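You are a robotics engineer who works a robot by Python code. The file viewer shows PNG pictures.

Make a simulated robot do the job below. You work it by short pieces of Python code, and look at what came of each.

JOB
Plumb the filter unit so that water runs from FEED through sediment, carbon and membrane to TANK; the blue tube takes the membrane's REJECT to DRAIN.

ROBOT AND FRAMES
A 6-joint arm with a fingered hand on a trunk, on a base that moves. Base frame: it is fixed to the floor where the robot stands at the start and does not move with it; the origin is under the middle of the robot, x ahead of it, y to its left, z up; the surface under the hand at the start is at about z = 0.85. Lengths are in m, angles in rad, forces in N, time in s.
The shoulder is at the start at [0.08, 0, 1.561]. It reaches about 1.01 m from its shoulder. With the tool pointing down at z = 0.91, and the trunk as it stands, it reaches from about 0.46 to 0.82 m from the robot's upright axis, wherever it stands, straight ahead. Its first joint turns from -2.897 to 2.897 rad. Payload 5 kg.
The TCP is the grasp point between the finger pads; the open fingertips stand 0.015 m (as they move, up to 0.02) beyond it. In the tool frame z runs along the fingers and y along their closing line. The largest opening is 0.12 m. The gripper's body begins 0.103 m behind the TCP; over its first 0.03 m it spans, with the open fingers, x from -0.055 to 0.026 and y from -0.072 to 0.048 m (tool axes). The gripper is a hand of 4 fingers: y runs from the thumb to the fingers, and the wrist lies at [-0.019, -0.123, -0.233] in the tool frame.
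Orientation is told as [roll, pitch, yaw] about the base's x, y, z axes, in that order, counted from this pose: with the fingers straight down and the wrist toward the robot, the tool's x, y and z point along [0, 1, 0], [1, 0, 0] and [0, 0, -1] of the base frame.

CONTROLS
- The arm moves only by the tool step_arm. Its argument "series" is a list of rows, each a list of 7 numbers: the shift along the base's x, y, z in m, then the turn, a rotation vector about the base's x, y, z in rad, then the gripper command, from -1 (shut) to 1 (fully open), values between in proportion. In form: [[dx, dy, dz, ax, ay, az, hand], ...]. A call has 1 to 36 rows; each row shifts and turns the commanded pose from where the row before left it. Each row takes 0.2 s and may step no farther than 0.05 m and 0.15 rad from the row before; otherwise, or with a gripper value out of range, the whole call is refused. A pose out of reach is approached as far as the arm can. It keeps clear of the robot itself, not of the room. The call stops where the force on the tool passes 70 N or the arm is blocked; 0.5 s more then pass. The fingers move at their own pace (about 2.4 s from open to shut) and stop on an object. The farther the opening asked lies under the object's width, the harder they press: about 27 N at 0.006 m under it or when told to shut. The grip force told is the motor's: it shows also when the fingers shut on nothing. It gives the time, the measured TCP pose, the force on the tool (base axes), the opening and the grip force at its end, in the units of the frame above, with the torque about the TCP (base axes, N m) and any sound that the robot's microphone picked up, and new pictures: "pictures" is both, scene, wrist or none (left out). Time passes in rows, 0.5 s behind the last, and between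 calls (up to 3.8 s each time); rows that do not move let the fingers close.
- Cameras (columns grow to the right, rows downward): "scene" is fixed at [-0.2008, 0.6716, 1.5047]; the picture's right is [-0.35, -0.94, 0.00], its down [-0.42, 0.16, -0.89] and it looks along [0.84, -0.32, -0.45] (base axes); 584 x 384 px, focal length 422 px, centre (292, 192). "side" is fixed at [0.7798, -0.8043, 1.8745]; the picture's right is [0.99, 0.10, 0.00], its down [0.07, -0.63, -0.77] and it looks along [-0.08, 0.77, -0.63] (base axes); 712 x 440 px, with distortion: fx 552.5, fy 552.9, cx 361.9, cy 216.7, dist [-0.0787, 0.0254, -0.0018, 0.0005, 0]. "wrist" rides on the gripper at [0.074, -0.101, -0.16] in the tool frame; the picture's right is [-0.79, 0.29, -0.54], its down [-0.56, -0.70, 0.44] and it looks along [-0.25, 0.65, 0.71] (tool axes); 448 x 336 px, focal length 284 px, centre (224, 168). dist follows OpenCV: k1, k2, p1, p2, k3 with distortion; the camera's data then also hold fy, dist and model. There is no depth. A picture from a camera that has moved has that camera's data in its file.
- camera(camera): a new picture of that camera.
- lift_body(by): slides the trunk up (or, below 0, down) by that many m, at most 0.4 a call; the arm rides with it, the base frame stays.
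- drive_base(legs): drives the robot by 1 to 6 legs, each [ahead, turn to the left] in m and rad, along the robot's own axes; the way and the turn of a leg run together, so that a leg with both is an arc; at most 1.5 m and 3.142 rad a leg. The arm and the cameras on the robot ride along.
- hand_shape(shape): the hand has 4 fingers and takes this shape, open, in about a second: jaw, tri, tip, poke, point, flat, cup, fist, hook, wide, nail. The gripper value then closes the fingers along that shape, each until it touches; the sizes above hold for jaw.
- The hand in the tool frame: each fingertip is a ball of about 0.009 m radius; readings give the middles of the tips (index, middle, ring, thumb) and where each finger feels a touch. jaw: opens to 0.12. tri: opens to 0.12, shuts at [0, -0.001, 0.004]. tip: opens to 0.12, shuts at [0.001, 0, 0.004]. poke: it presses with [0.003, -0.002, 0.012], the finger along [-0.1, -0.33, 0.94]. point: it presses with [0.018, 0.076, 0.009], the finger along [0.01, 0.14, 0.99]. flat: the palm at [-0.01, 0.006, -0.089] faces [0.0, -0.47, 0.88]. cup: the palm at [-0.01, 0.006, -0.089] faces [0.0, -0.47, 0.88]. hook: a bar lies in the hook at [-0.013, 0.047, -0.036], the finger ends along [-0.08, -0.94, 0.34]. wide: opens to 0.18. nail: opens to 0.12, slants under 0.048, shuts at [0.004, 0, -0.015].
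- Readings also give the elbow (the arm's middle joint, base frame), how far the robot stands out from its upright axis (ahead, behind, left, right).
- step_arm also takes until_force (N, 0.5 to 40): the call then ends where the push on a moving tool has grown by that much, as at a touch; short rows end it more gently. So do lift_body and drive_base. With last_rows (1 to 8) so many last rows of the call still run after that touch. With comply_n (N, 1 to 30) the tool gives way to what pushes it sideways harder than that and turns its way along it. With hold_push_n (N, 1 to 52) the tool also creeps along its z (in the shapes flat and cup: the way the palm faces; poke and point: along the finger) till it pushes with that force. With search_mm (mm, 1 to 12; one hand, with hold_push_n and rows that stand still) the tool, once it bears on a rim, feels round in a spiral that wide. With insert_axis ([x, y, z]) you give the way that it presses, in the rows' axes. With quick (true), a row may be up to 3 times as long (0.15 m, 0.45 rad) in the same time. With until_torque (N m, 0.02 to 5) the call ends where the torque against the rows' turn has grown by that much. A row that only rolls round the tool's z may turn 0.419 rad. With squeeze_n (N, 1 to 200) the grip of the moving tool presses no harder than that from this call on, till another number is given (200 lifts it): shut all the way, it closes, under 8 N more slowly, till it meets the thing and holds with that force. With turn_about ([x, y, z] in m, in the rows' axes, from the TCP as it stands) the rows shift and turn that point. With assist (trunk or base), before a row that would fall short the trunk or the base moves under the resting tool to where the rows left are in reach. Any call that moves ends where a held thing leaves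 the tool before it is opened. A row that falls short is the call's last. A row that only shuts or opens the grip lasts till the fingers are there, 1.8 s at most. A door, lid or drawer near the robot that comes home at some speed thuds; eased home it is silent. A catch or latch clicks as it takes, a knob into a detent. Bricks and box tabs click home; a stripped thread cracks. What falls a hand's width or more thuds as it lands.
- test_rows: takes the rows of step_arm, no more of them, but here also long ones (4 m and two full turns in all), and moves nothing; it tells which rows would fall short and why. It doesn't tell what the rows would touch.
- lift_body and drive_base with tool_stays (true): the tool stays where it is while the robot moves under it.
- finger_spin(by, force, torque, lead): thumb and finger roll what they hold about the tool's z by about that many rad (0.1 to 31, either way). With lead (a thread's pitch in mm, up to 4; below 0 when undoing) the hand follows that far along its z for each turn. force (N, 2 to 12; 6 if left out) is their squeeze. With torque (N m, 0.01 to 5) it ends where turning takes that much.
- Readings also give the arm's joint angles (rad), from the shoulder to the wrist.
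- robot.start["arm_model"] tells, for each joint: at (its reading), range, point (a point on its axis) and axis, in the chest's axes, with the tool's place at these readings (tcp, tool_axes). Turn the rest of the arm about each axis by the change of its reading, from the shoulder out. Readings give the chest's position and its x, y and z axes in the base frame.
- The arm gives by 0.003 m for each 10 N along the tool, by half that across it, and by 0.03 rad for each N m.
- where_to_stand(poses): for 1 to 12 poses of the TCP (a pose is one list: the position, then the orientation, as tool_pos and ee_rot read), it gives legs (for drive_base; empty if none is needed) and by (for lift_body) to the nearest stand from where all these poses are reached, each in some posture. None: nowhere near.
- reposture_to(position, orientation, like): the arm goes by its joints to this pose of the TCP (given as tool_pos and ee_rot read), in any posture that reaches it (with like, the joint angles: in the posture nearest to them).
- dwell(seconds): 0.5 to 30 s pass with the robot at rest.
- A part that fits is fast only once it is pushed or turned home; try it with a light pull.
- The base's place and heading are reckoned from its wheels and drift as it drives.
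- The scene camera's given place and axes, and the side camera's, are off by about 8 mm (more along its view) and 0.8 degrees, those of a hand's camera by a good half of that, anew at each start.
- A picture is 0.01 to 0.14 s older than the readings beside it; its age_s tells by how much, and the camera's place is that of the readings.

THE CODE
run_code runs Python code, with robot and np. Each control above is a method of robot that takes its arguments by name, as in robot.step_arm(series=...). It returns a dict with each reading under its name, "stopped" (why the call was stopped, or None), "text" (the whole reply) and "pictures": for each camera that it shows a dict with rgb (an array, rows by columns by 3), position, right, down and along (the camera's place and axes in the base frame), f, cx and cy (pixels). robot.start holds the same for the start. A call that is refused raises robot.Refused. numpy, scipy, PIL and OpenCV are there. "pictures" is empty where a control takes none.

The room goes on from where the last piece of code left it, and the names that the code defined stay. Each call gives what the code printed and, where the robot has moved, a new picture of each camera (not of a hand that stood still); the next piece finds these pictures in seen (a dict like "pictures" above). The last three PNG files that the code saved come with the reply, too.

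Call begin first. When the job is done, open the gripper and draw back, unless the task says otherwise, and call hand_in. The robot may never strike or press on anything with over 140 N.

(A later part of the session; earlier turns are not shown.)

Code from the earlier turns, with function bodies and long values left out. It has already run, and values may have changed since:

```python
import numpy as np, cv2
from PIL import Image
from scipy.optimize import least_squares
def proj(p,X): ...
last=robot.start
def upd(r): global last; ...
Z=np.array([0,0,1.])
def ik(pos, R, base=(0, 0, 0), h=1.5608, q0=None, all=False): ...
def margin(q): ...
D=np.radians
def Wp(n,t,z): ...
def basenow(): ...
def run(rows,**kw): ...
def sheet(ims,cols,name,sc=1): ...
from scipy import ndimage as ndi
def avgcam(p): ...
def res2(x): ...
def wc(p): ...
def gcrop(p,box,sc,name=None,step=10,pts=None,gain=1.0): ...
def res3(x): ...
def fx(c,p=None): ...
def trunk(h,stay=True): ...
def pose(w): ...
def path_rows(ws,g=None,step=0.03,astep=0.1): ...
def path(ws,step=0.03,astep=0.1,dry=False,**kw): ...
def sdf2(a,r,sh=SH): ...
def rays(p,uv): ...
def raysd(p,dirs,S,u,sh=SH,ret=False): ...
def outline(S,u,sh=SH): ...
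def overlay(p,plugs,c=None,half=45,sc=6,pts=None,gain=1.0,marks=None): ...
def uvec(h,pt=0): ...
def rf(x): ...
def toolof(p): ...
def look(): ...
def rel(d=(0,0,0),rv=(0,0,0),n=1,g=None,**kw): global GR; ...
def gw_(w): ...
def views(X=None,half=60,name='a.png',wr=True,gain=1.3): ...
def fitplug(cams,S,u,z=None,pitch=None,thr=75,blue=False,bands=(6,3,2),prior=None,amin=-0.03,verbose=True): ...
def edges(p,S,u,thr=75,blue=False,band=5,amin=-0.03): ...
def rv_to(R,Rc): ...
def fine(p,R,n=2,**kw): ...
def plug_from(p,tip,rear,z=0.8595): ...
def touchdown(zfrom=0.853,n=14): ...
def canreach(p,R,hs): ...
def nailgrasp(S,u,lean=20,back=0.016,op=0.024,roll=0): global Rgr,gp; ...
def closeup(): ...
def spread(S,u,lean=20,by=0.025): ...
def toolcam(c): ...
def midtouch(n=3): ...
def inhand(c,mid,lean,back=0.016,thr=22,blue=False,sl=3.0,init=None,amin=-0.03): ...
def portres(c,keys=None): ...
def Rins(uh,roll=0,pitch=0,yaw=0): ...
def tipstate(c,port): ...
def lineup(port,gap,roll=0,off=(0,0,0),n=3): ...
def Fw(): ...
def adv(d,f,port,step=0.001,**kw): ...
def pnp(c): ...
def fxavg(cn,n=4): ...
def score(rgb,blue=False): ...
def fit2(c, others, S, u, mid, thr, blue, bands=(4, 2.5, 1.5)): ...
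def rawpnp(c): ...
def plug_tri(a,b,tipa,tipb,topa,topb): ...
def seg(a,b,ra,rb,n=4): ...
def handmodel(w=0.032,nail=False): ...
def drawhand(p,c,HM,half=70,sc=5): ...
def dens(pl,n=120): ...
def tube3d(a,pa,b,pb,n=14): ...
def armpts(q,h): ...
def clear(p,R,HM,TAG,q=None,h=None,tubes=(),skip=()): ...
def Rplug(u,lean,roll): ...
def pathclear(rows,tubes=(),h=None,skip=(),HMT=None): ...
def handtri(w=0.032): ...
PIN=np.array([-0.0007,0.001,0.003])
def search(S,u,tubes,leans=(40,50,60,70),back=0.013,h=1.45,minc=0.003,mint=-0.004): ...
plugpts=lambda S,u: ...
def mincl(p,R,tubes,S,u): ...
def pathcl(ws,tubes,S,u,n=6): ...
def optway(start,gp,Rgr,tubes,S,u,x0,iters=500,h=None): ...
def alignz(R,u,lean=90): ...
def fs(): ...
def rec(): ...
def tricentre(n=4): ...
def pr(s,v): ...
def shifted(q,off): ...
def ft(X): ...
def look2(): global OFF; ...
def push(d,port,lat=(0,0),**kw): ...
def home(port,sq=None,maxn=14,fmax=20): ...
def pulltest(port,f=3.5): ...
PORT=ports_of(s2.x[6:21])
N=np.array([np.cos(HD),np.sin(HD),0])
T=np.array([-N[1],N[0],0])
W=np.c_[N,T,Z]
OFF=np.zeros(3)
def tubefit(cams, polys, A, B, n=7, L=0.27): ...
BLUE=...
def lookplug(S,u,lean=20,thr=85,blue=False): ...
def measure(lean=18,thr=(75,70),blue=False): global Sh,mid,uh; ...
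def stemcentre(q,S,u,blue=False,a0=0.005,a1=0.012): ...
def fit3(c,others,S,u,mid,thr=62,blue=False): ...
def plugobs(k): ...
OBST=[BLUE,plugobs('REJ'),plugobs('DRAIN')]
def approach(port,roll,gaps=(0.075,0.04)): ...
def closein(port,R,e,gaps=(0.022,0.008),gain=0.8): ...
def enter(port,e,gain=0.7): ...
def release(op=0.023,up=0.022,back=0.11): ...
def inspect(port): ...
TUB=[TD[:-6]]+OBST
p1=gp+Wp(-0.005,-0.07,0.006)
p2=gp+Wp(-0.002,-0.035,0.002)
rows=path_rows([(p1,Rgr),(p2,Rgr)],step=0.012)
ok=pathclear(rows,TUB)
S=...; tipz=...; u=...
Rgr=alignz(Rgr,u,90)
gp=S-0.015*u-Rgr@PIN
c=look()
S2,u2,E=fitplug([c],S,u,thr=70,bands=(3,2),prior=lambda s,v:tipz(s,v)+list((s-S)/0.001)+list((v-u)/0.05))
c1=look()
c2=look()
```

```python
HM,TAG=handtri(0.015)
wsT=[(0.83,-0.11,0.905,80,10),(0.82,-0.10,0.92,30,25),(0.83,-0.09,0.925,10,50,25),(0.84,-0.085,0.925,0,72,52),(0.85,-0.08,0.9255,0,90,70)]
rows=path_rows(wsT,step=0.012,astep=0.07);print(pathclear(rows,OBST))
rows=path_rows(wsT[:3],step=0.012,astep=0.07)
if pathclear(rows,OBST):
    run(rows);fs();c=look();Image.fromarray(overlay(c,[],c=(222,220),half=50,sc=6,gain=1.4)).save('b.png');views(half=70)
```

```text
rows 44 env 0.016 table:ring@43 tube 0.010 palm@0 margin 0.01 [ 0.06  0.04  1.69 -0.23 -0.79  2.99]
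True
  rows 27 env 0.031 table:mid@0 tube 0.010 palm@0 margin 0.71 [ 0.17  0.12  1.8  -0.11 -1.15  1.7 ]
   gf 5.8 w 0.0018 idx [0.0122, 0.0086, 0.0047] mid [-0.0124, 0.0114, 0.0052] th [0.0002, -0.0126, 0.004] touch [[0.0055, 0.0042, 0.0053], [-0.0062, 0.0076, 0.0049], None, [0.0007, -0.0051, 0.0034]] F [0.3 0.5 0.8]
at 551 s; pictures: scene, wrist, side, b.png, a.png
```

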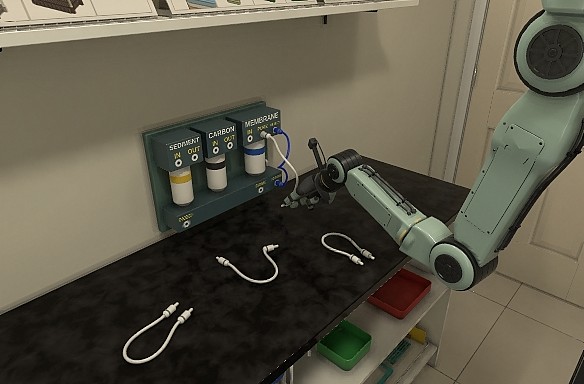

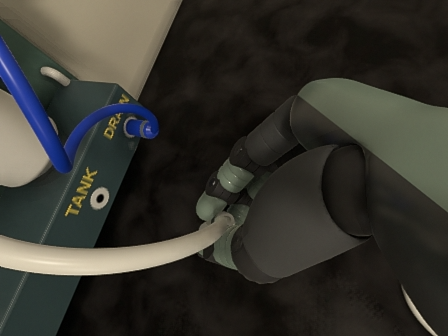

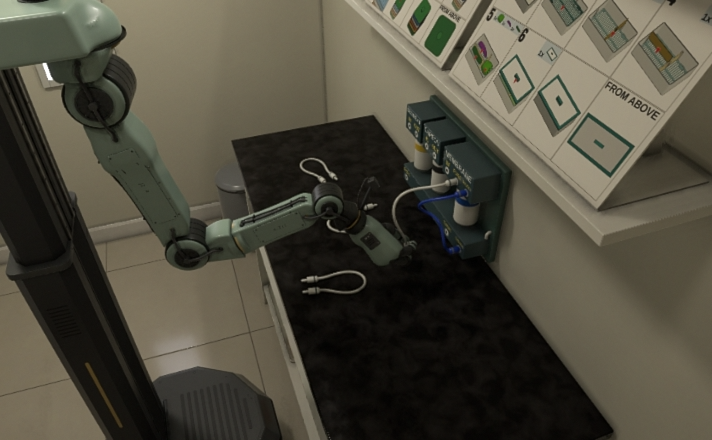

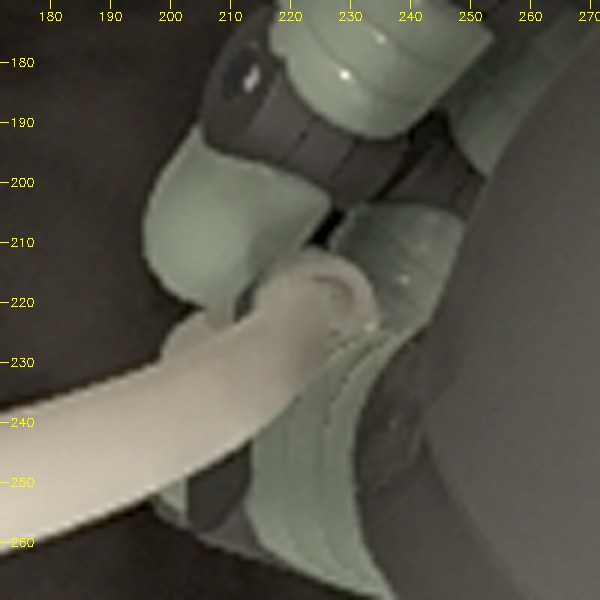

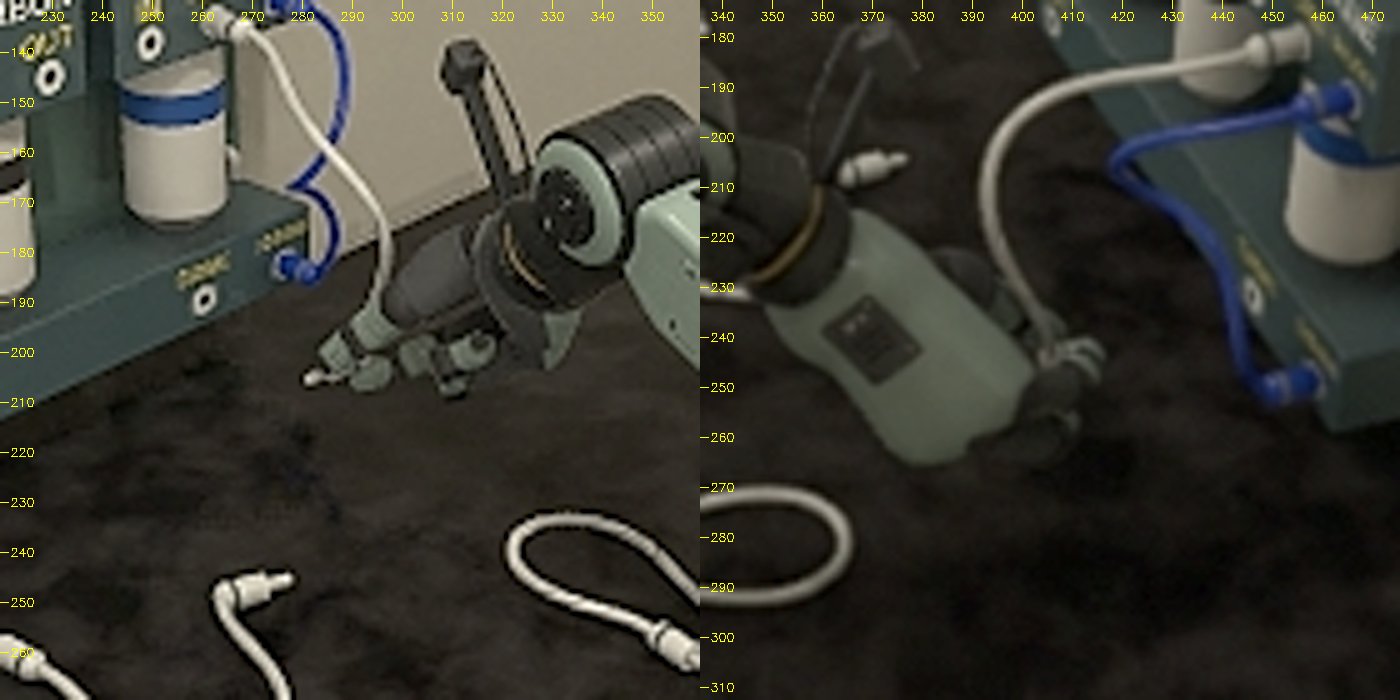

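```python
uh_=np.array([0.0,0,1]);tip_=np.array([-0.001,0.001,0.034]);b=basenow()[0]
for ro in (35,45,55,65,75,85):
    out=[]
    for h in (1.22,1.26,1.3,1.34,1.38,1.42):
        R=Rins(uh_,ro);ms=[];cs=[]
        for gap in (0.07,-0.015):
            p=PORT['TANK']-gap*N-R@tip_
            q=ik(p,R,b,h,all=True)[1];ms.append(margin(q));ce,ct=clear(p,R,HM,TAG,q,h,OBST,skip=('bar',));cs.append(ce)
        out.append('%.2f/%.3f%s'%(min(ms),min(cs)[0],min(cs)[1][-4:]))
    print(ro,out)
print(last['chest position'],last['elbow'] if 'elbow' in last else list(last.keys()))
```

```text
35 ['0.31/-0.019:arm', '0.23/0.007:arm', '0.14/0.008palm', '0.03/0.008palm', '-0.10/0.008palm', '-0.09/0.008palm']
45 ['0.27/-0.014:arm', '0.21/0.009palm', '0.14/0.009palm', '0.05/0.009palm', '-0.04/0.009palm', '-0.11/0.009palm']
55 ['0.22/-0.009:arm', '0.17/0.012palm', '0.12/0.012palm', '0.06/0.012palm', '-0.01/0.012palm', '-0.09/0.012palm']
65 ['0.16/-0.005:arm', '0.13/0.016palm', '0.10/0.016palm', '0.06/0.016palm', '0.02/0.016palm', '-0.04/0.016palm']
75 ['0.08/-0.006:arm', '0.07/0.017s:th', '0.06/0.017s:th', '0.04/0.017s:th', '0.03/0.017s:th', '0.00/0.017s:th']
85 ['0.00/-0.007:arm', '0.01/0.017s:th', '0.01/0.017s:th', '0.02/0.017s:th', '0.02/0.017s:th', '0.03/0.017s:th']
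[0.1258, 0.0601, 1.4212] [0.2796, 0.1151, 1.0206]
at 551 s; pictures: none, as the robot has not moved
```

```python
trunk(1.31);fs()
R1=rec()
rows=path_rows([(0.84,-0.085,0.93,0,72,46),(0.85,-0.08,0.932,0,87,62)],step=0.012,astep=0.07)
if pathclear(rows,OBST):
    run(rows);fs();R2=rec();mid=tricentre()
    X=mid+[0,0,0.03]
    sheet([overlay(q,[(mid+[0,0,0.015],np.array([0,0,1.]))],c=proj(q,X),half=h_,sc=s_,gain=1.5) for R_ in (R1,R2) for q,h_,s_ in zip(R_,(28,14,14),(8,16,16))],3,'a.png')
```

```text
gf 6.0 w 0.0018 idx [0.0122, 0.0086, 0.0047] mid [-0.0124, 0.0114, 0.0052] th [0.0002, -0.0126, 0.004] touch [[0.0053, 0.0052, 0.0046], [-0.0057, 0.007, 0.0053], None, [-0.0002, -0.0047, 0.0037]] F [-1.4  1.2  0. ]
  rows 15 env 0.022 table:ring@14 tube 0.061 th@14 margin 0.20 [ 0.04  0.1   1.96 -0.24 -1.1   2.8 ]
   gf 6.0 w 0.0018 idx [0.0122, 0.0086, 0.0047] mid [-0.0124, 0.0114, 0.0052] th [0.0002, -0.0126, 0.004] touch [[0.0062, 0.005, 0.0052], [-0.0063, 0.0065, 0.0052], None, [-0.0004, -0.0054, 0.0044]] F [ 0.6 -0.2  0.3]
touch [[0.00575, 0.00485, 0.0052499999999999995], [-0.006225, 0.00685, 0.004825], [-0.00017500000000000003, -0.004999999999999999, 0.0045]] centre [-0.0009  0.0021] res [0.     0.0001 0.0001]
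at 559 s; pictures: scene, wrist, side, a.png
```

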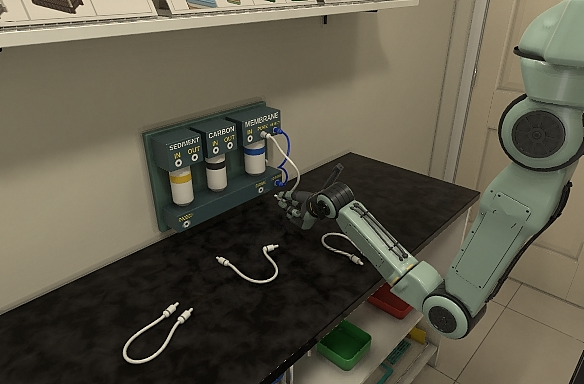

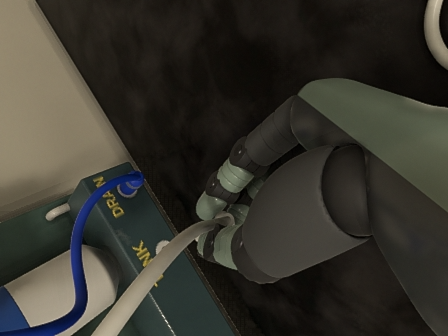

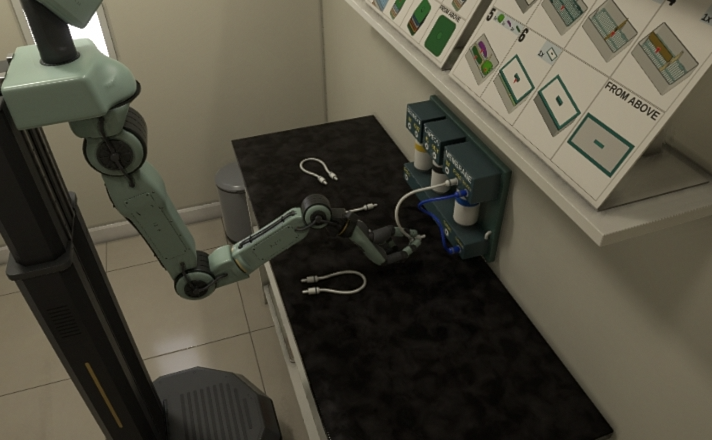

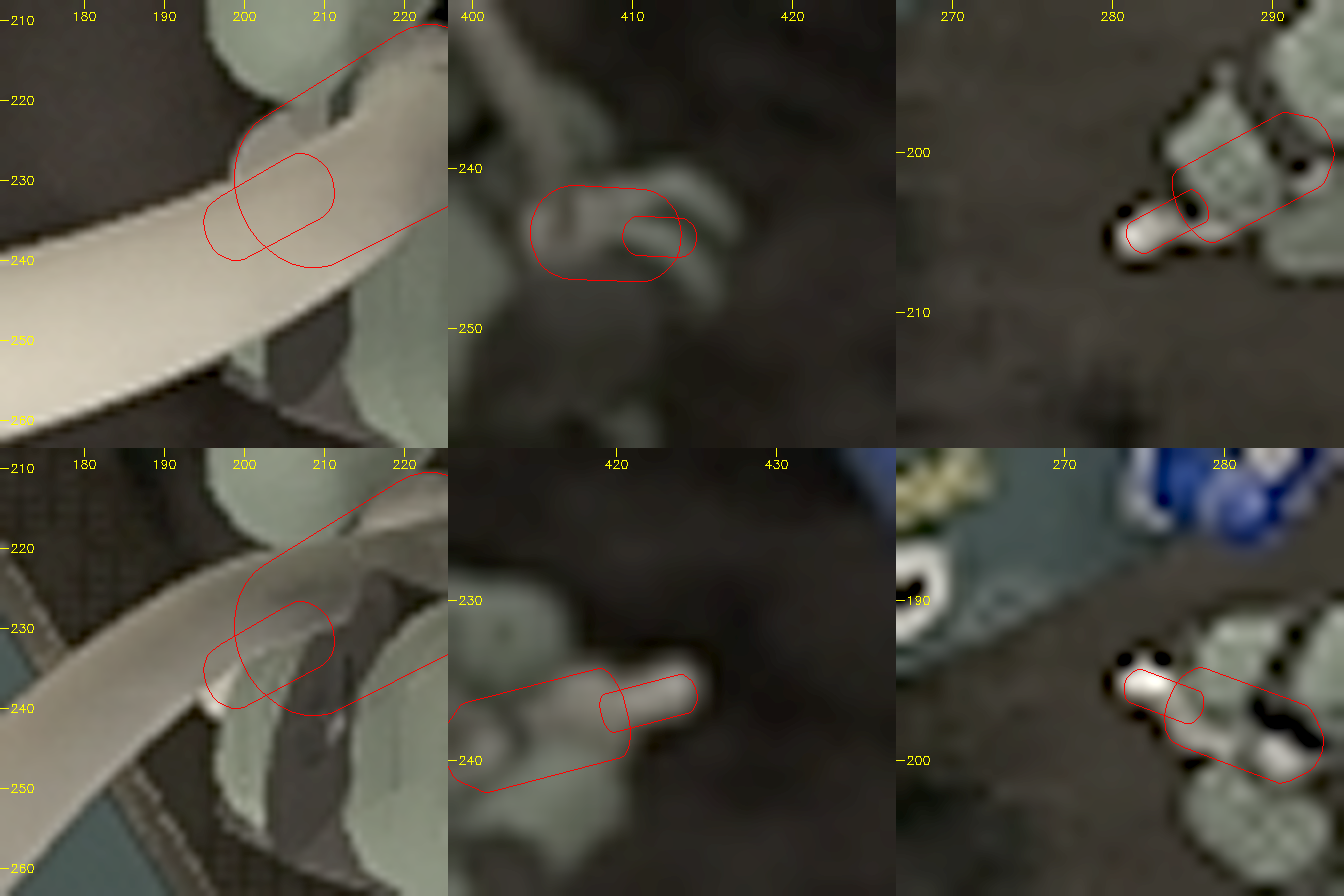

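```python
def trifit(views_,mid,sliver=None,wq=None,L=0.0295):
    S0=mid+[0,0,L-0.015];u0=np.array([0,0,1.])
    ms=[stemcentre(q,S0,u0,False,0.007,0.013) for q in views_]
    def un(x):
        v=np.array([x[0],x[1],1.]);v/=np.linalg.norm(v);m=mid+[x[2]*1e-3,x[3]*1e-3,0];return m+(L-0.015+x[4]*1e-3)*v,v
    def f(x):
        s,v=un(x);r=[((proj(q,s+a*v)-m)@n)/0.2 for q,(m,n,a) in zip(views_,ms)]+[x[2]/0.5,x[3]/0.5,x[4]/1.0]
        if sliver is not None: r+=list((proj(wq,s+0.015*v)-sliver)/0.6)
        return r
    s=least_squares(f,np.zeros(5),diff_step=None);S_,u_=un(s.x);print('tip',S_+0.015*u_,'uh',u_,'res',np.round(s.fun,1));return S_,u_
Sh,uh=trifit([R1[2],R2[1],R2[2]],mid,np.array([198.6,237.8]),R2[0])
Sh,uh=trifit([R1[2],R2[1],R2[2]],mid)
Image.fromarray(overlay(R2[0],[],c=(200,236),half=15,sc=20,gain=1.2)).save('b.png')
```

```text
stem offset px 0.10 width 2.4 peak 133 bg 9 13
   stem offset px -0.45 width 2.9 peak 112 bg 5 7
   stem offset px 0.55 width 1.7 peak 233 bg 10 1
tip [-0.0008  0.0004  0.0334] uh [-0.0014 -0.0609  0.9981] res [ 0.2 -0.4 -1.5  0.2 -0.  -0.9 -0.9 -0.2]
   stem offset px 0.10 width 2.4 peak 133 bg 9 13
   stem offset px -0.45 width 2.9 peak 112 bg 5 7
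   stem offset px 0.55 width 1.7 peak 233 bg 10 1
tip [-0.0003  0.0004  0.0343] uh [ 0.0193 -0.0597  0.998 ] res [ 0.9 -0.2 -0.9 -0.   0.  -0. ]
at 559 s; pictures: b.png
```

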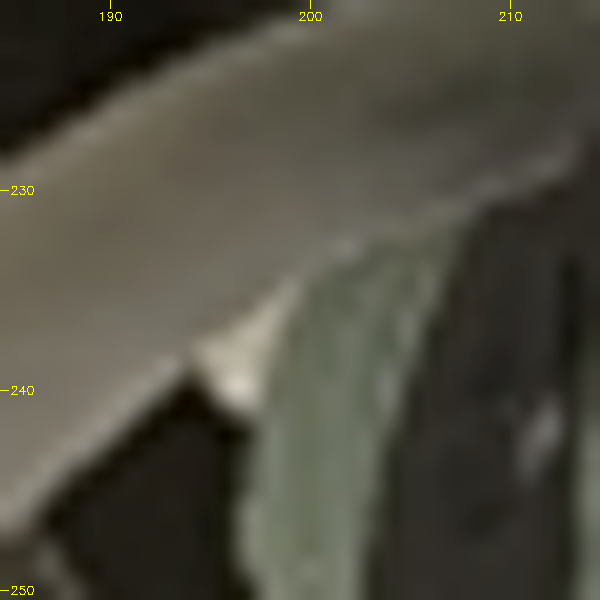

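```python
uh=np.array([0.01,-0.045,1]);uh/=np.linalg.norm(uh);Sh=np.array([-0.0005,0.0004,0.034])-0.015*uh
print('old OFF',OFF@W);OFF=np.zeros(3)
c,e,R=approach('TANK',62,gaps=(0.05,0.03))
pf=PORT['TANK']+0.015*N-R@(Sh+0.015*uh);print(canreach(pf,R,[last['chest position'][2]]))
Image.fromarray(overlay(c,[(c['tp']+c['tR']@Sh,c['tR']@uh)],c=(190,240),half=60,sc=6,gain=1.3,marks=proj(c,PORT['TANK']))).save('a.png')
```

```text
old OFF [ 0.0004  0.0008 -0.0002]
  rows 2 env 0.018 table:ring@1 tube 0.058 th@1 margin 0.12 [ 0.01  0.14  1.91 -0.32 -1.13  2.88]
final clearance ((np.float64(0.004764824006097521), 'bar:th'), (np.float64(0.032018224292976113), np.str_('idx')))
  no ports
  tip rel port (n,t,z) mm [-49.5   0.2   1.1] head -0.1 pitch -0.1
  no ports
  tip rel port (n,t,z) mm [-29.5   0.9  -0.5] head -0.1 pitch -0.0
[(1.3117, np.float64(0.1))]
at 562 s; pictures: scene, wrist, side, a.png
```

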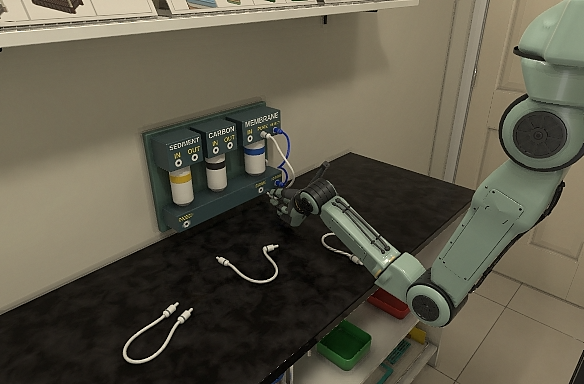

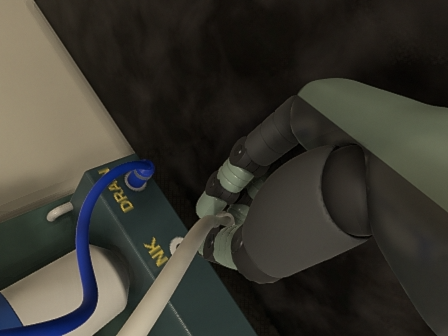

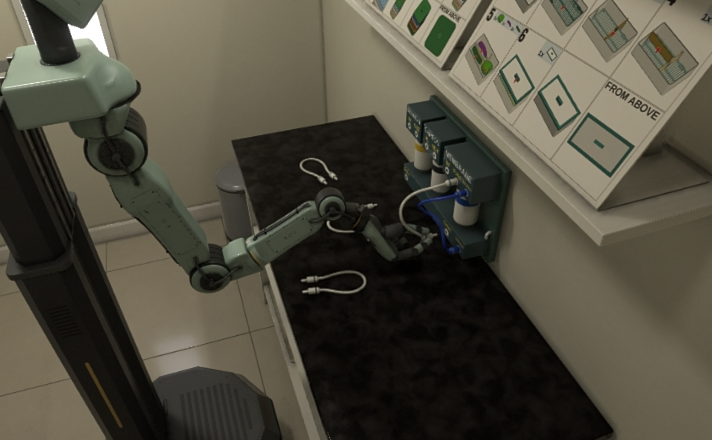

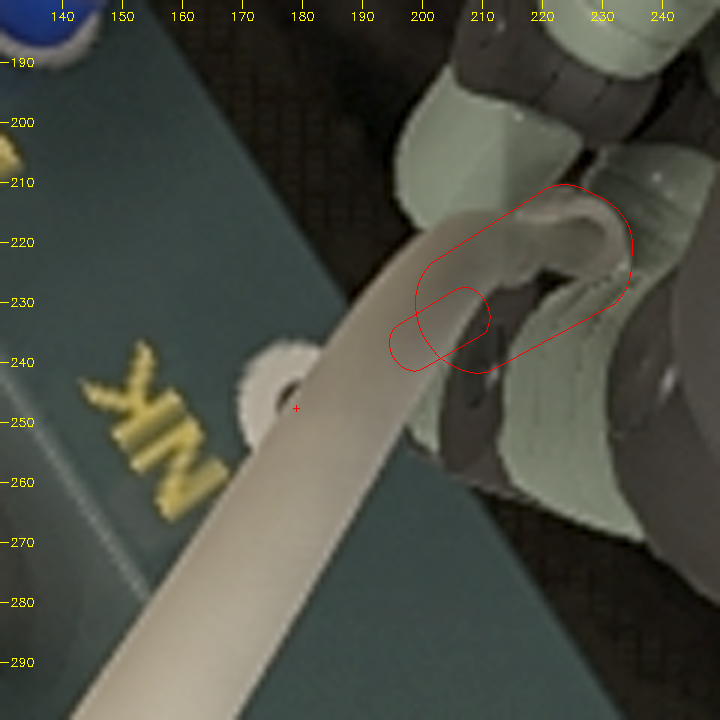

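```python
def ringedges(c,port,r0=0.0092,thr=None,angs=None):
    img=score(c['rgb'],False);out=[]
    for a in (np.arange(0,360,8) if angs is None else angs):
        d=np.cos(D(a))*T+np.sin(D(a))*Z;rr=np.linspace(r0-0.0035,r0+0.004,76)
        uv=proj(c,PORT[port]+rr[:,None]*d);pf=ndi.map_coordinates(img,[uv[:,1],uv[:,0]],order=1)
        hi=pf[:20].mean();lo=pf[-12:].mean()
        if hi>110 and lo<0.5*hi and pf[:20].min()>0.8*hi and pf[-12:].std()<8:
            k=np.argmax(pf<(hi+lo)/2);fr=(pf[k-1]-(hi+lo)/2)/(pf[k-1]-pf[k]);out.append((a,rr[k-1]+fr*(rr[1]-rr[0])))
    return np.array(out)
def ringfit(c,port,r=None):
    E=ringedges(c,port);P=np.c_[np.cos(D(E[:,0])),np.sin(D(E[:,0]))]*E[:,1:]*1e3
    s=least_squares(lambda x:np.linalg.norm(P-x[:2],axis=1)-(x[2] if r is None else r),[0,0,9.],loss='soft_l1',f_scale=0.1)
    print('  ring n',len(E),'centre t,z mm',np.round(s.x[:2],2),'r',round(s.x[2],2),'rms %.2f'%np.sqrt(np.mean(s.fun**2)));return s.x
x=ringfit(c2,'TANK');x1=ringfit(c1,'TANK');ringfit(c,'TANK',x[2]);ringfit(c,'TANK');RING=x[2]
```

```text
ring n 45 centre t,z mm [0.05 0.7 ] r 9.56 rms 0.08
  ring n 45 centre t,z mm [-0.14  0.17] r 9.61 rms 0.06
  ring n 20 centre t,z mm [ 0.52 -0.43] r 9.0 rms 0.10
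  ring n 20 centre t,z mm [ 0.58 -0.46] r 9.61 rms 0.09
at 562 s; pictures: none, as the robot has not moved
```

```python
OFF=Wp(0,0.00055,-0.00045);c=look2();e=tipstate(c,'TANK')
c,e=closein('TANK',R,e)
c0=look()
try: ringfit(c0,'TANK',RING)
except Exception as ex: print(ex)
Image.fromarray(overlay(c,[(c['tp']+c['tR']@Sh,c['tR']@uh)],c=(195,235),half=40,sc=8,gain=1.3,marks=proj(c,PORT['TANK']))).save('b.png')
views(PORT['TANK'],half=20)
```

```text
no ports
  tip rel port (n,t,z) mm [-29.5   0.3  -0.1] head -0.1 pitch -0.0
  no ports
  tip rel port (n,t,z) mm [-22.4  -1.2  -2.3] head -0.1 pitch -0.1
  no ports
  tip rel port (n,t,z) mm [-8.9 -0.5  2.5] head -0.1 pitch -0.1
  ring n 29 centre t,z mm [-0.08 -0.67] r 9.0 rms 0.07
at 564 s; pictures: scene, wrist, side, b.png, a.png
```

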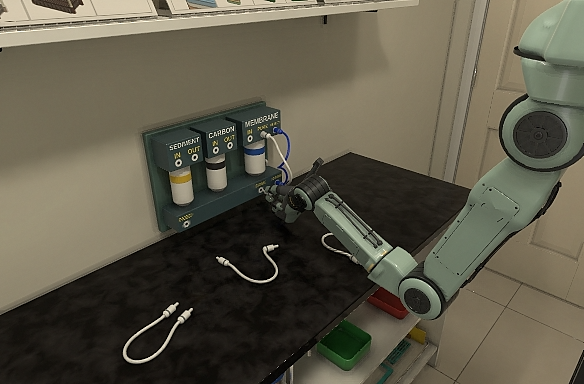

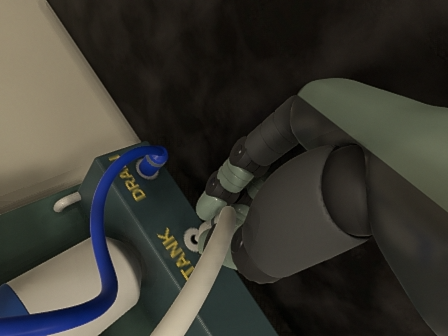

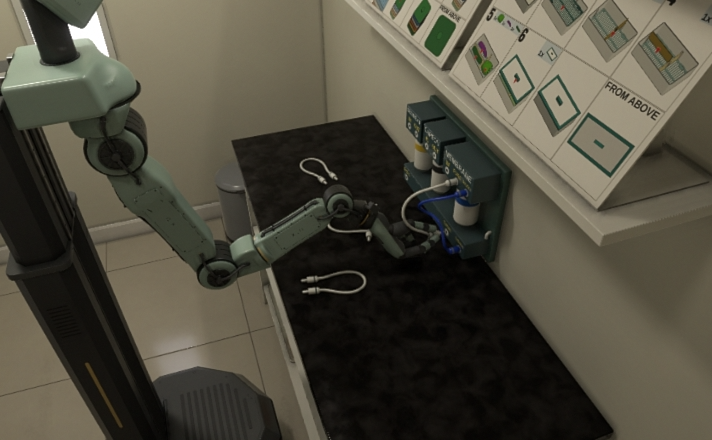

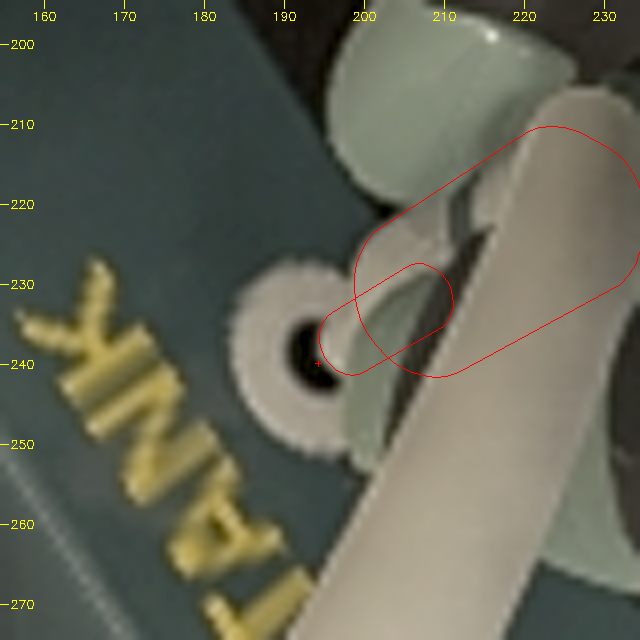

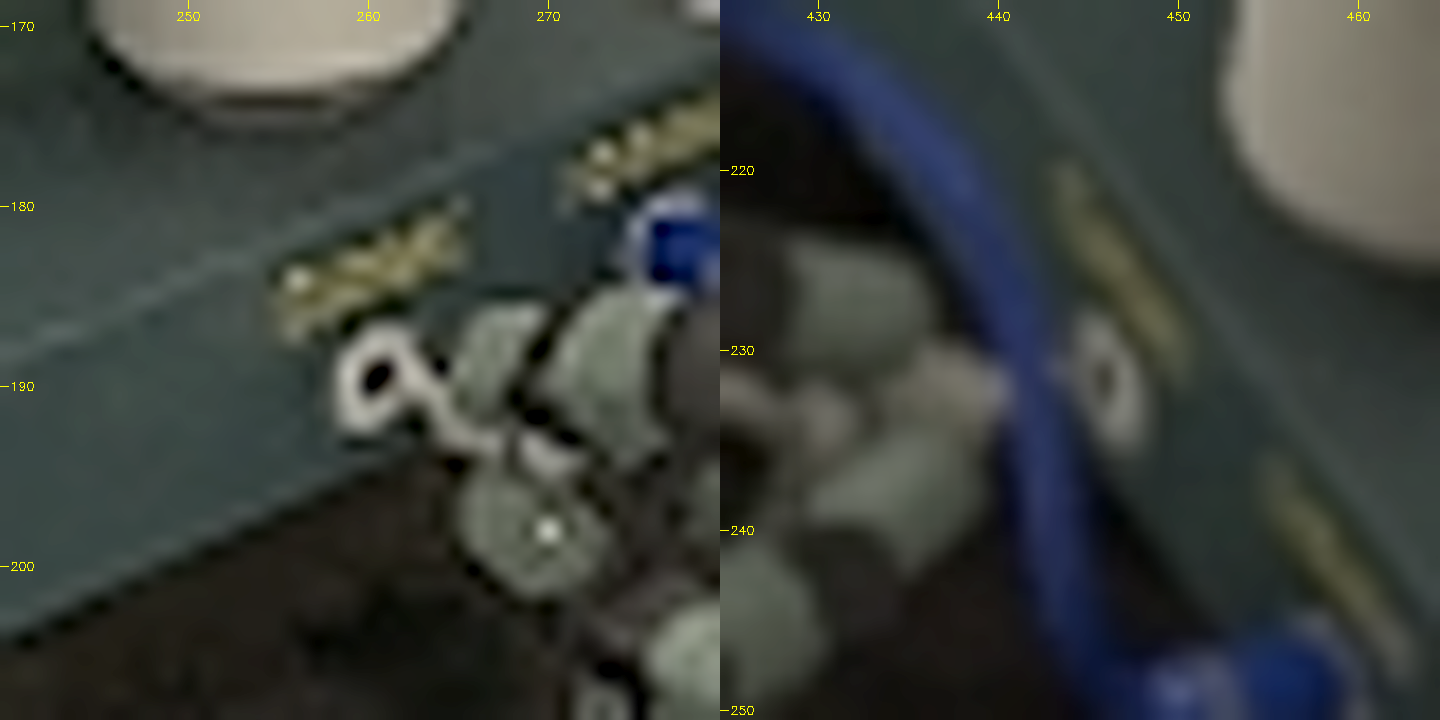

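```python
def settle(port,gap,n=3,tol=0.0006,ring=True):
    global OFF
    for i in range(n+1):
        upd(robot.dwell(seconds=0.5));c=look()
        o=pnp(c)
        if np.any(o): OFF=o
        elif ring:
            try:
                if len(ringedges(c,port))>=14: x=ringfit(c,port,RING);OFF=Wp(0,x[0]*1e-3,x[1]*1e-3)
            except Exception as ex: print(ex)
        q=dict(c);q['tp']=c['tp']-OFF;q['position']=c['position']-OFF
        e=tipstate(q,port)
        if np.hypot(e[1],e[2])<tol or i==n: break
        rel(Wp(-gap-e[0],-e[1]*0.8,-e[2]*0.8),n=2)
    return q,e
c,e=settle('TANK',0.007)
```

```text
no ports
  ring n 28 centre t,z mm [-0.05 -0.42] r 9.0 rms 0.07
  tip rel port (n,t,z) mm [-9.2 -0.1  2.4] head -0.1 pitch -0.1
  no ports
  ring n 28 centre t,z mm [-0.39 -0.06] r 9.0 rms 0.11
  tip rel port (n,t,z) mm [-6.1 -0.   0. ] head -0.2 pitch -0.1
at 566 s; pictures: scene, wrist, side
```

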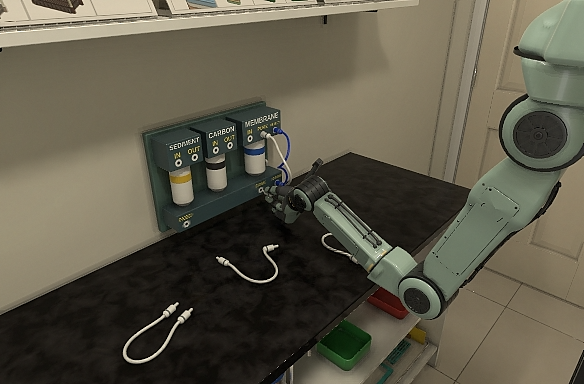

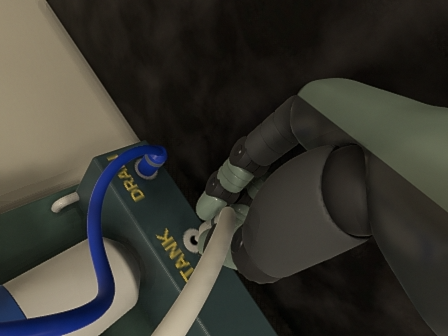

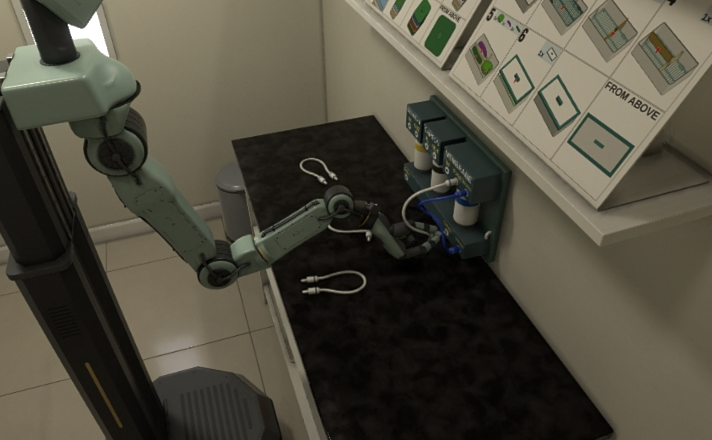

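```python
rel(N*0.015,n=15,until_force=2);c=look2();e=tipstate(c,'TANK');fs()
Image.fromarray(overlay(c,[(c['tp']+c['tR']@Sh,c['tR']@uh)],c=(200,235),half=35,sc=9,gain=1.3,marks=proj(c,PORT['TANK']))).save('b.png')
```

```text
STOPPED stopped in row 13: the force on the tool changed by as much as was asked; the commanded pose now lies on the row's line, as far along as the tool got
  no ports
  tip rel port (n,t,z) mm [ 3.8 -0.2 -0.8] head -0.2 pitch -0.1
   gf 6.5 w 0.0017 idx [0.0122, 0.0086, 0.0047] mid [-0.0124, 0.0114, 0.0052] th [0.0002, -0.0126, 0.004] touch [[0.0065, 0.005, 0.004], [-0.0058, 0.0065, 0.005], None, [0.0003, -0.0045, 0.0041]] F [ 0.4 -0.4 -0.1]
at 569 s; pictures: scene, wrist, side, b.png
```

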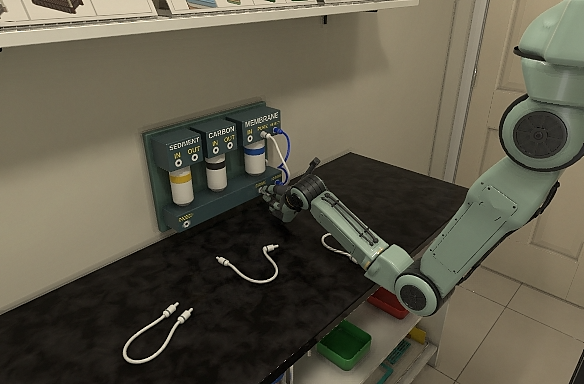

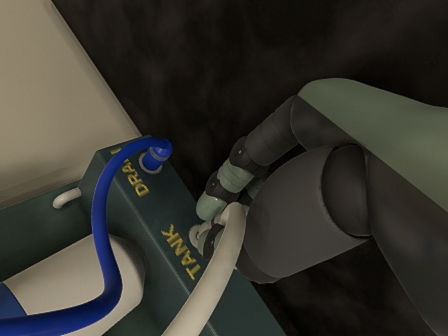

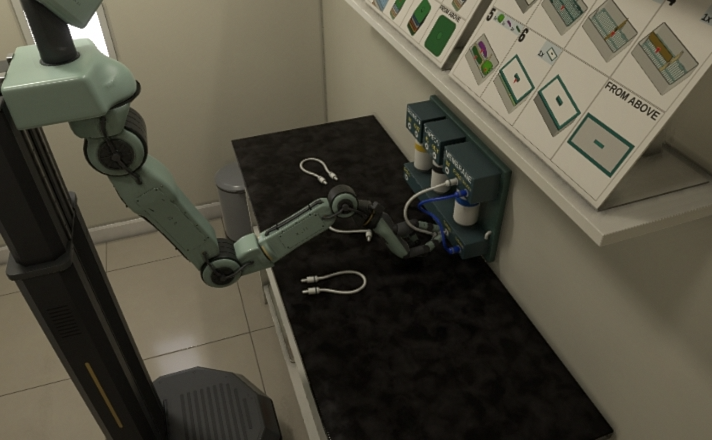

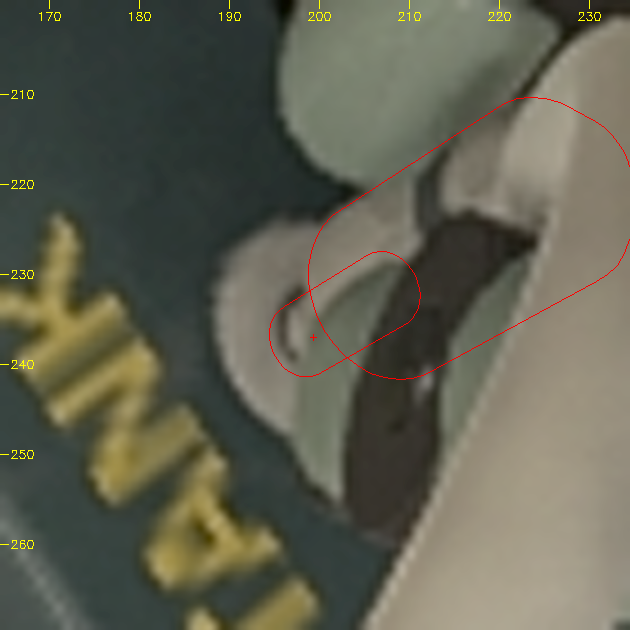

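```python
ok=home('TANK',15);print(ok)
if ok: pulltest('TANK')
```

```text
e [ 4.3  0.3 -0. ] F [-3.4  0.2  0.5] gf 15.2 touch [0.0061, 0.0051, 0.0052] [-0.0071, 0.0072, 0.0053] [0.0003, -0.0038, 0.0044] []
  e [6.4 0.2 0.5] F [-4.2  0.6  0.5] gf 14.8 touch [0.0055, 0.0052, 0.0045] [-0.0071, 0.0077, 0.0052] [-0.0001, -0.0037, 0.0039] []
  e [8.2 0.2 0.6] F [-3.2  0.6 -0. ] gf 15.4 touch [0.0062, 0.0055, 0.0053] [-0.0071, 0.0074, 0.0046] [0.0, -0.0042, 0.0045] []
  e [8.9 0.  1.1] F [-6.   0.9 -0.1] gf 15.0 touch [0.0059, 0.0053, 0.0041] [-0.0067, 0.0066, 0.0052] [-0.0005, -0.0039, 0.0033] []
  e [9.4 0.2 1. ] F [-8.6  0.9  0.9] gf 15.2 touch [0.0052, 0.0042, 0.0048] [-0.0069, 0.0077, 0.0054] [-0.0006, -0.0043, 0.0038] []
  e [10.5 -0.5  0. ] F [-11.1   0.3   1.4] gf 15.1 touch [0.0053, 0.005, 0.0036] [-0.0075, 0.007, 0.0053] [-0.0001, -0.0036, 0.0042] []
  e [11.  -0.3  0.1] F [-11.6   0.7   1.1] gf 15.2 touch [0.0055, 0.0056, 0.0042] [-0.0076, 0.0069, 0.005] [-0.0003, -0.0035, 0.0039] []
  e [14.9  0.8 -0.2] F [-10.3   1.    1.6] gf 14.5 touch [0.0065, 0.0046, 0.0039] [-0.0067, 0.0067, 0.0052] [0.0, -0.0041, 0.0036] ['heard: snap']
  e [15.6 -0.7  0.7] F [-11.    0.9   1.5] gf 15.6 touch [0.0061, 0.0051, 0.0038] [-0.0069, 0.0067, 0.0045] [-0.0008, -0.004, 0.0046] []
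True
  e [15.4 -0.6  0.6] F [-6.1  1.6  1.6] gf 14.7 touch [0.006, 0.0043, 0.0039] [-0.0071, 0.0074, 0.0053] [-0.0006, -0.0047, 0.0045] []
  e [14.5  0.4 -0.1] F [0.5 1.8 2.4] gf 15.0 touch [0.0061, 0.0053, 0.0037] [-0.0075, 0.0068, 0.0048] [0.0005, -0.004, 0.004] []
  e [14.3  0.6 -0.3] F [2.8 0.8 2.6] gf 14.7 touch [0.0059, 0.0061, 0.0047] [-0.0075, 0.0066, 0.0048] [-0.0001, -0.004, 0.0045] []
  e [14.2  0.5 -0.2] F [4.3 1.1 1.5] gf 15.1 touch [0.0067, 0.0047, 0.0044] [-0.0073, 0.0071, 0.0045] [0.0005, -0.004, 0.004] []
HOLDS
  e [14.4  0.5 -0.2] F [0.8 0.9 1.3] gf 14.6 touch [0.0057, 0.005, 0.0039] [-0.0073, 0.0065, 0.0054] [0.0005, -0.0039, 0.003] []
at 579 s; pictures: scene, wrist, side
```

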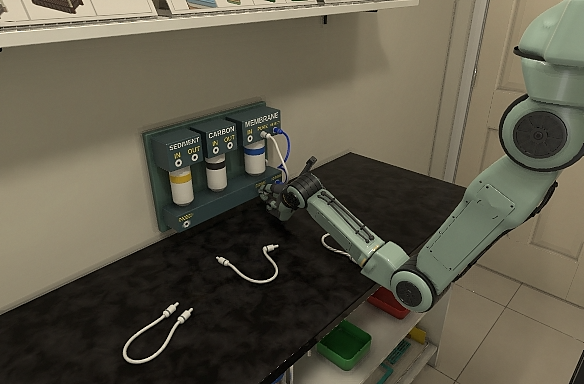

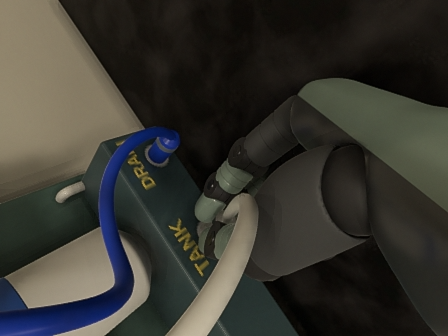

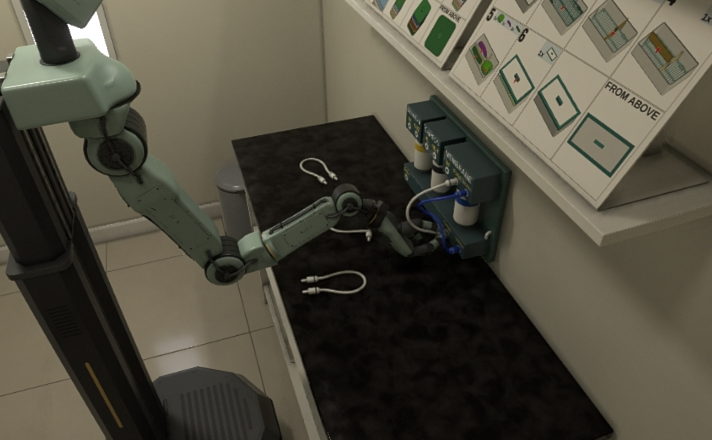

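```python
rel(n=2,g=gw_(0.028));fs()
rel(-N*0.03+T*0.002,n=8,until_force=3);fs()
if not last['stopped']:
    rel(-N*0.05+T*0.012+Z*0.008,n=10,until_force=3)
views(PORT['TANK']+Wp(-0.05,0,0.07),half=60)
```

```text
gf 0.1 w 0.0286 idx [0.0114, 0.0233, 0.005] mid [-0.0105, 0.023, 0.0053] th [-0.0001, -0.0236, 0.0029] touch [None, None, None, None] F [0.8 0.2 0.3]
   gf 0.1 w 0.0286 idx [0.0114, 0.0233, 0.005] mid [-0.0105, 0.023, 0.0053] th [-0.0001, -0.0236, 0.0029] touch [None, None, None, None] F [ 0.6 -0.4  0.6]
at 585 s; pictures: scene, wrist, side, a.png
```

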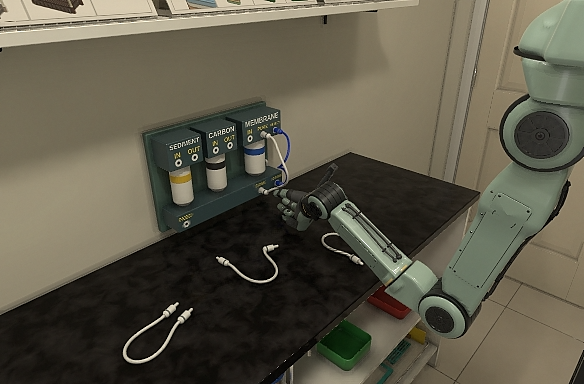

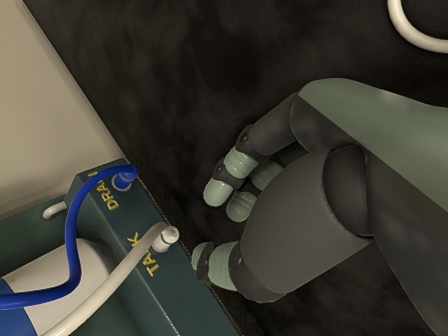

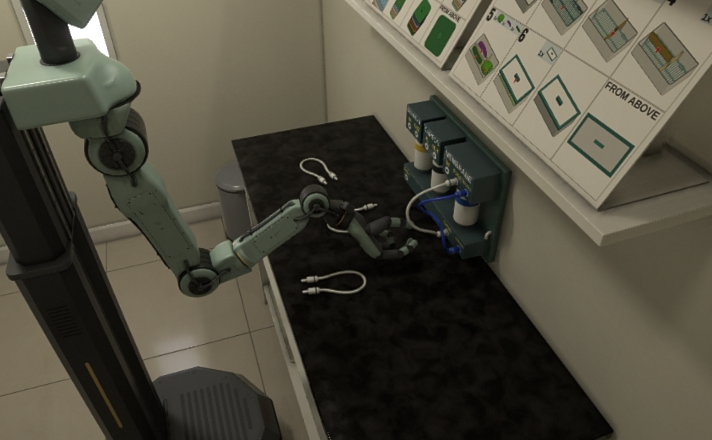

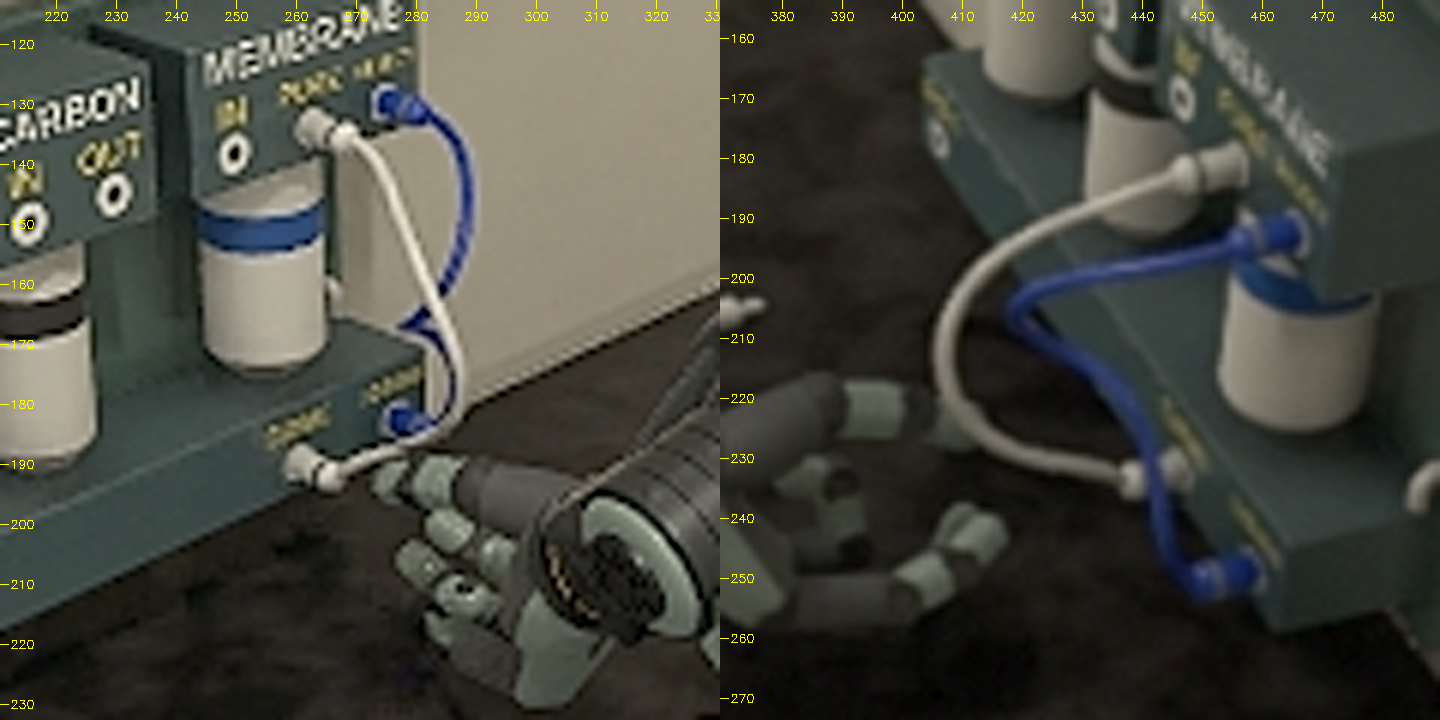

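```python
HM,TAG=handtri(0.028)
sc_=fxavg('scene',3);sd_=fxavg('side',3)
polys=[[(268.5,135.5),(272,138),(275,143),(279,152),(283,162),(286,170),(287.3,178),(285.5,184),(279,188),(272,190),(266,191.5)],[(446,183),(436,186.5),(424,191.5),(414,198),(408.5,205),(407,213),(409,222),(415,228),(424,231.5),(432,233),(437,233.5)]]
TD=tubefit([sc_,sd_],polys,PORT['PURE']-0.028*N,PORT['TANK']-0.028*N);print(np.round(TD[::8]@W,3))
OBST=[BLUE,plugobs('REJ'),plugobs('DRAIN'),TD,plugobs('PURE'),plugobs('TANK')]
rows=path_rows([(0.79,-0.06,0.95,0,80,50),(0.78,-0.03,0.96,0,62,35)],step=0.02,astep=0.08)
if pathclear(rows,OBST):
    run(rows);trunk(1.5)
    rows=path_rows([(0.76,0.05,0.97,0,35,10),(0.76,0.15,0.97,0,20,0)],step=0.025,astep=0.08)
    if pathclear(rows,OBST): run(rows)
```

```text
len 0.266 rms 0.18
[[ 0.918 -0.097  1.1  ]
 [ 0.893 -0.092  1.091]
 [ 0.871 -0.083  1.078]
 [ 0.851 -0.076  1.061]
 [ 0.836 -0.074  1.039]
 [ 0.83  -0.077  1.014]
 [ 0.837 -0.082  0.989]
 [ 0.854 -0.086  0.967]
 [ 0.875 -0.086  0.952]
 [ 0.899 -0.084  0.938]]
  rows 10 env 0.030 table:ring@0 tube 0.025 th@0 margin 0.17 [-0.05  0.07  2.23 -0.32 -1.49  2.19]
  rows 13 env 0.073 table:ring@0 tube 0.059 idx@0 margin 0.16 [-0.55  0.36  1.47 -0.75 -1.85  2.03]
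at 593 s; pictures: scene, wrist, side
```

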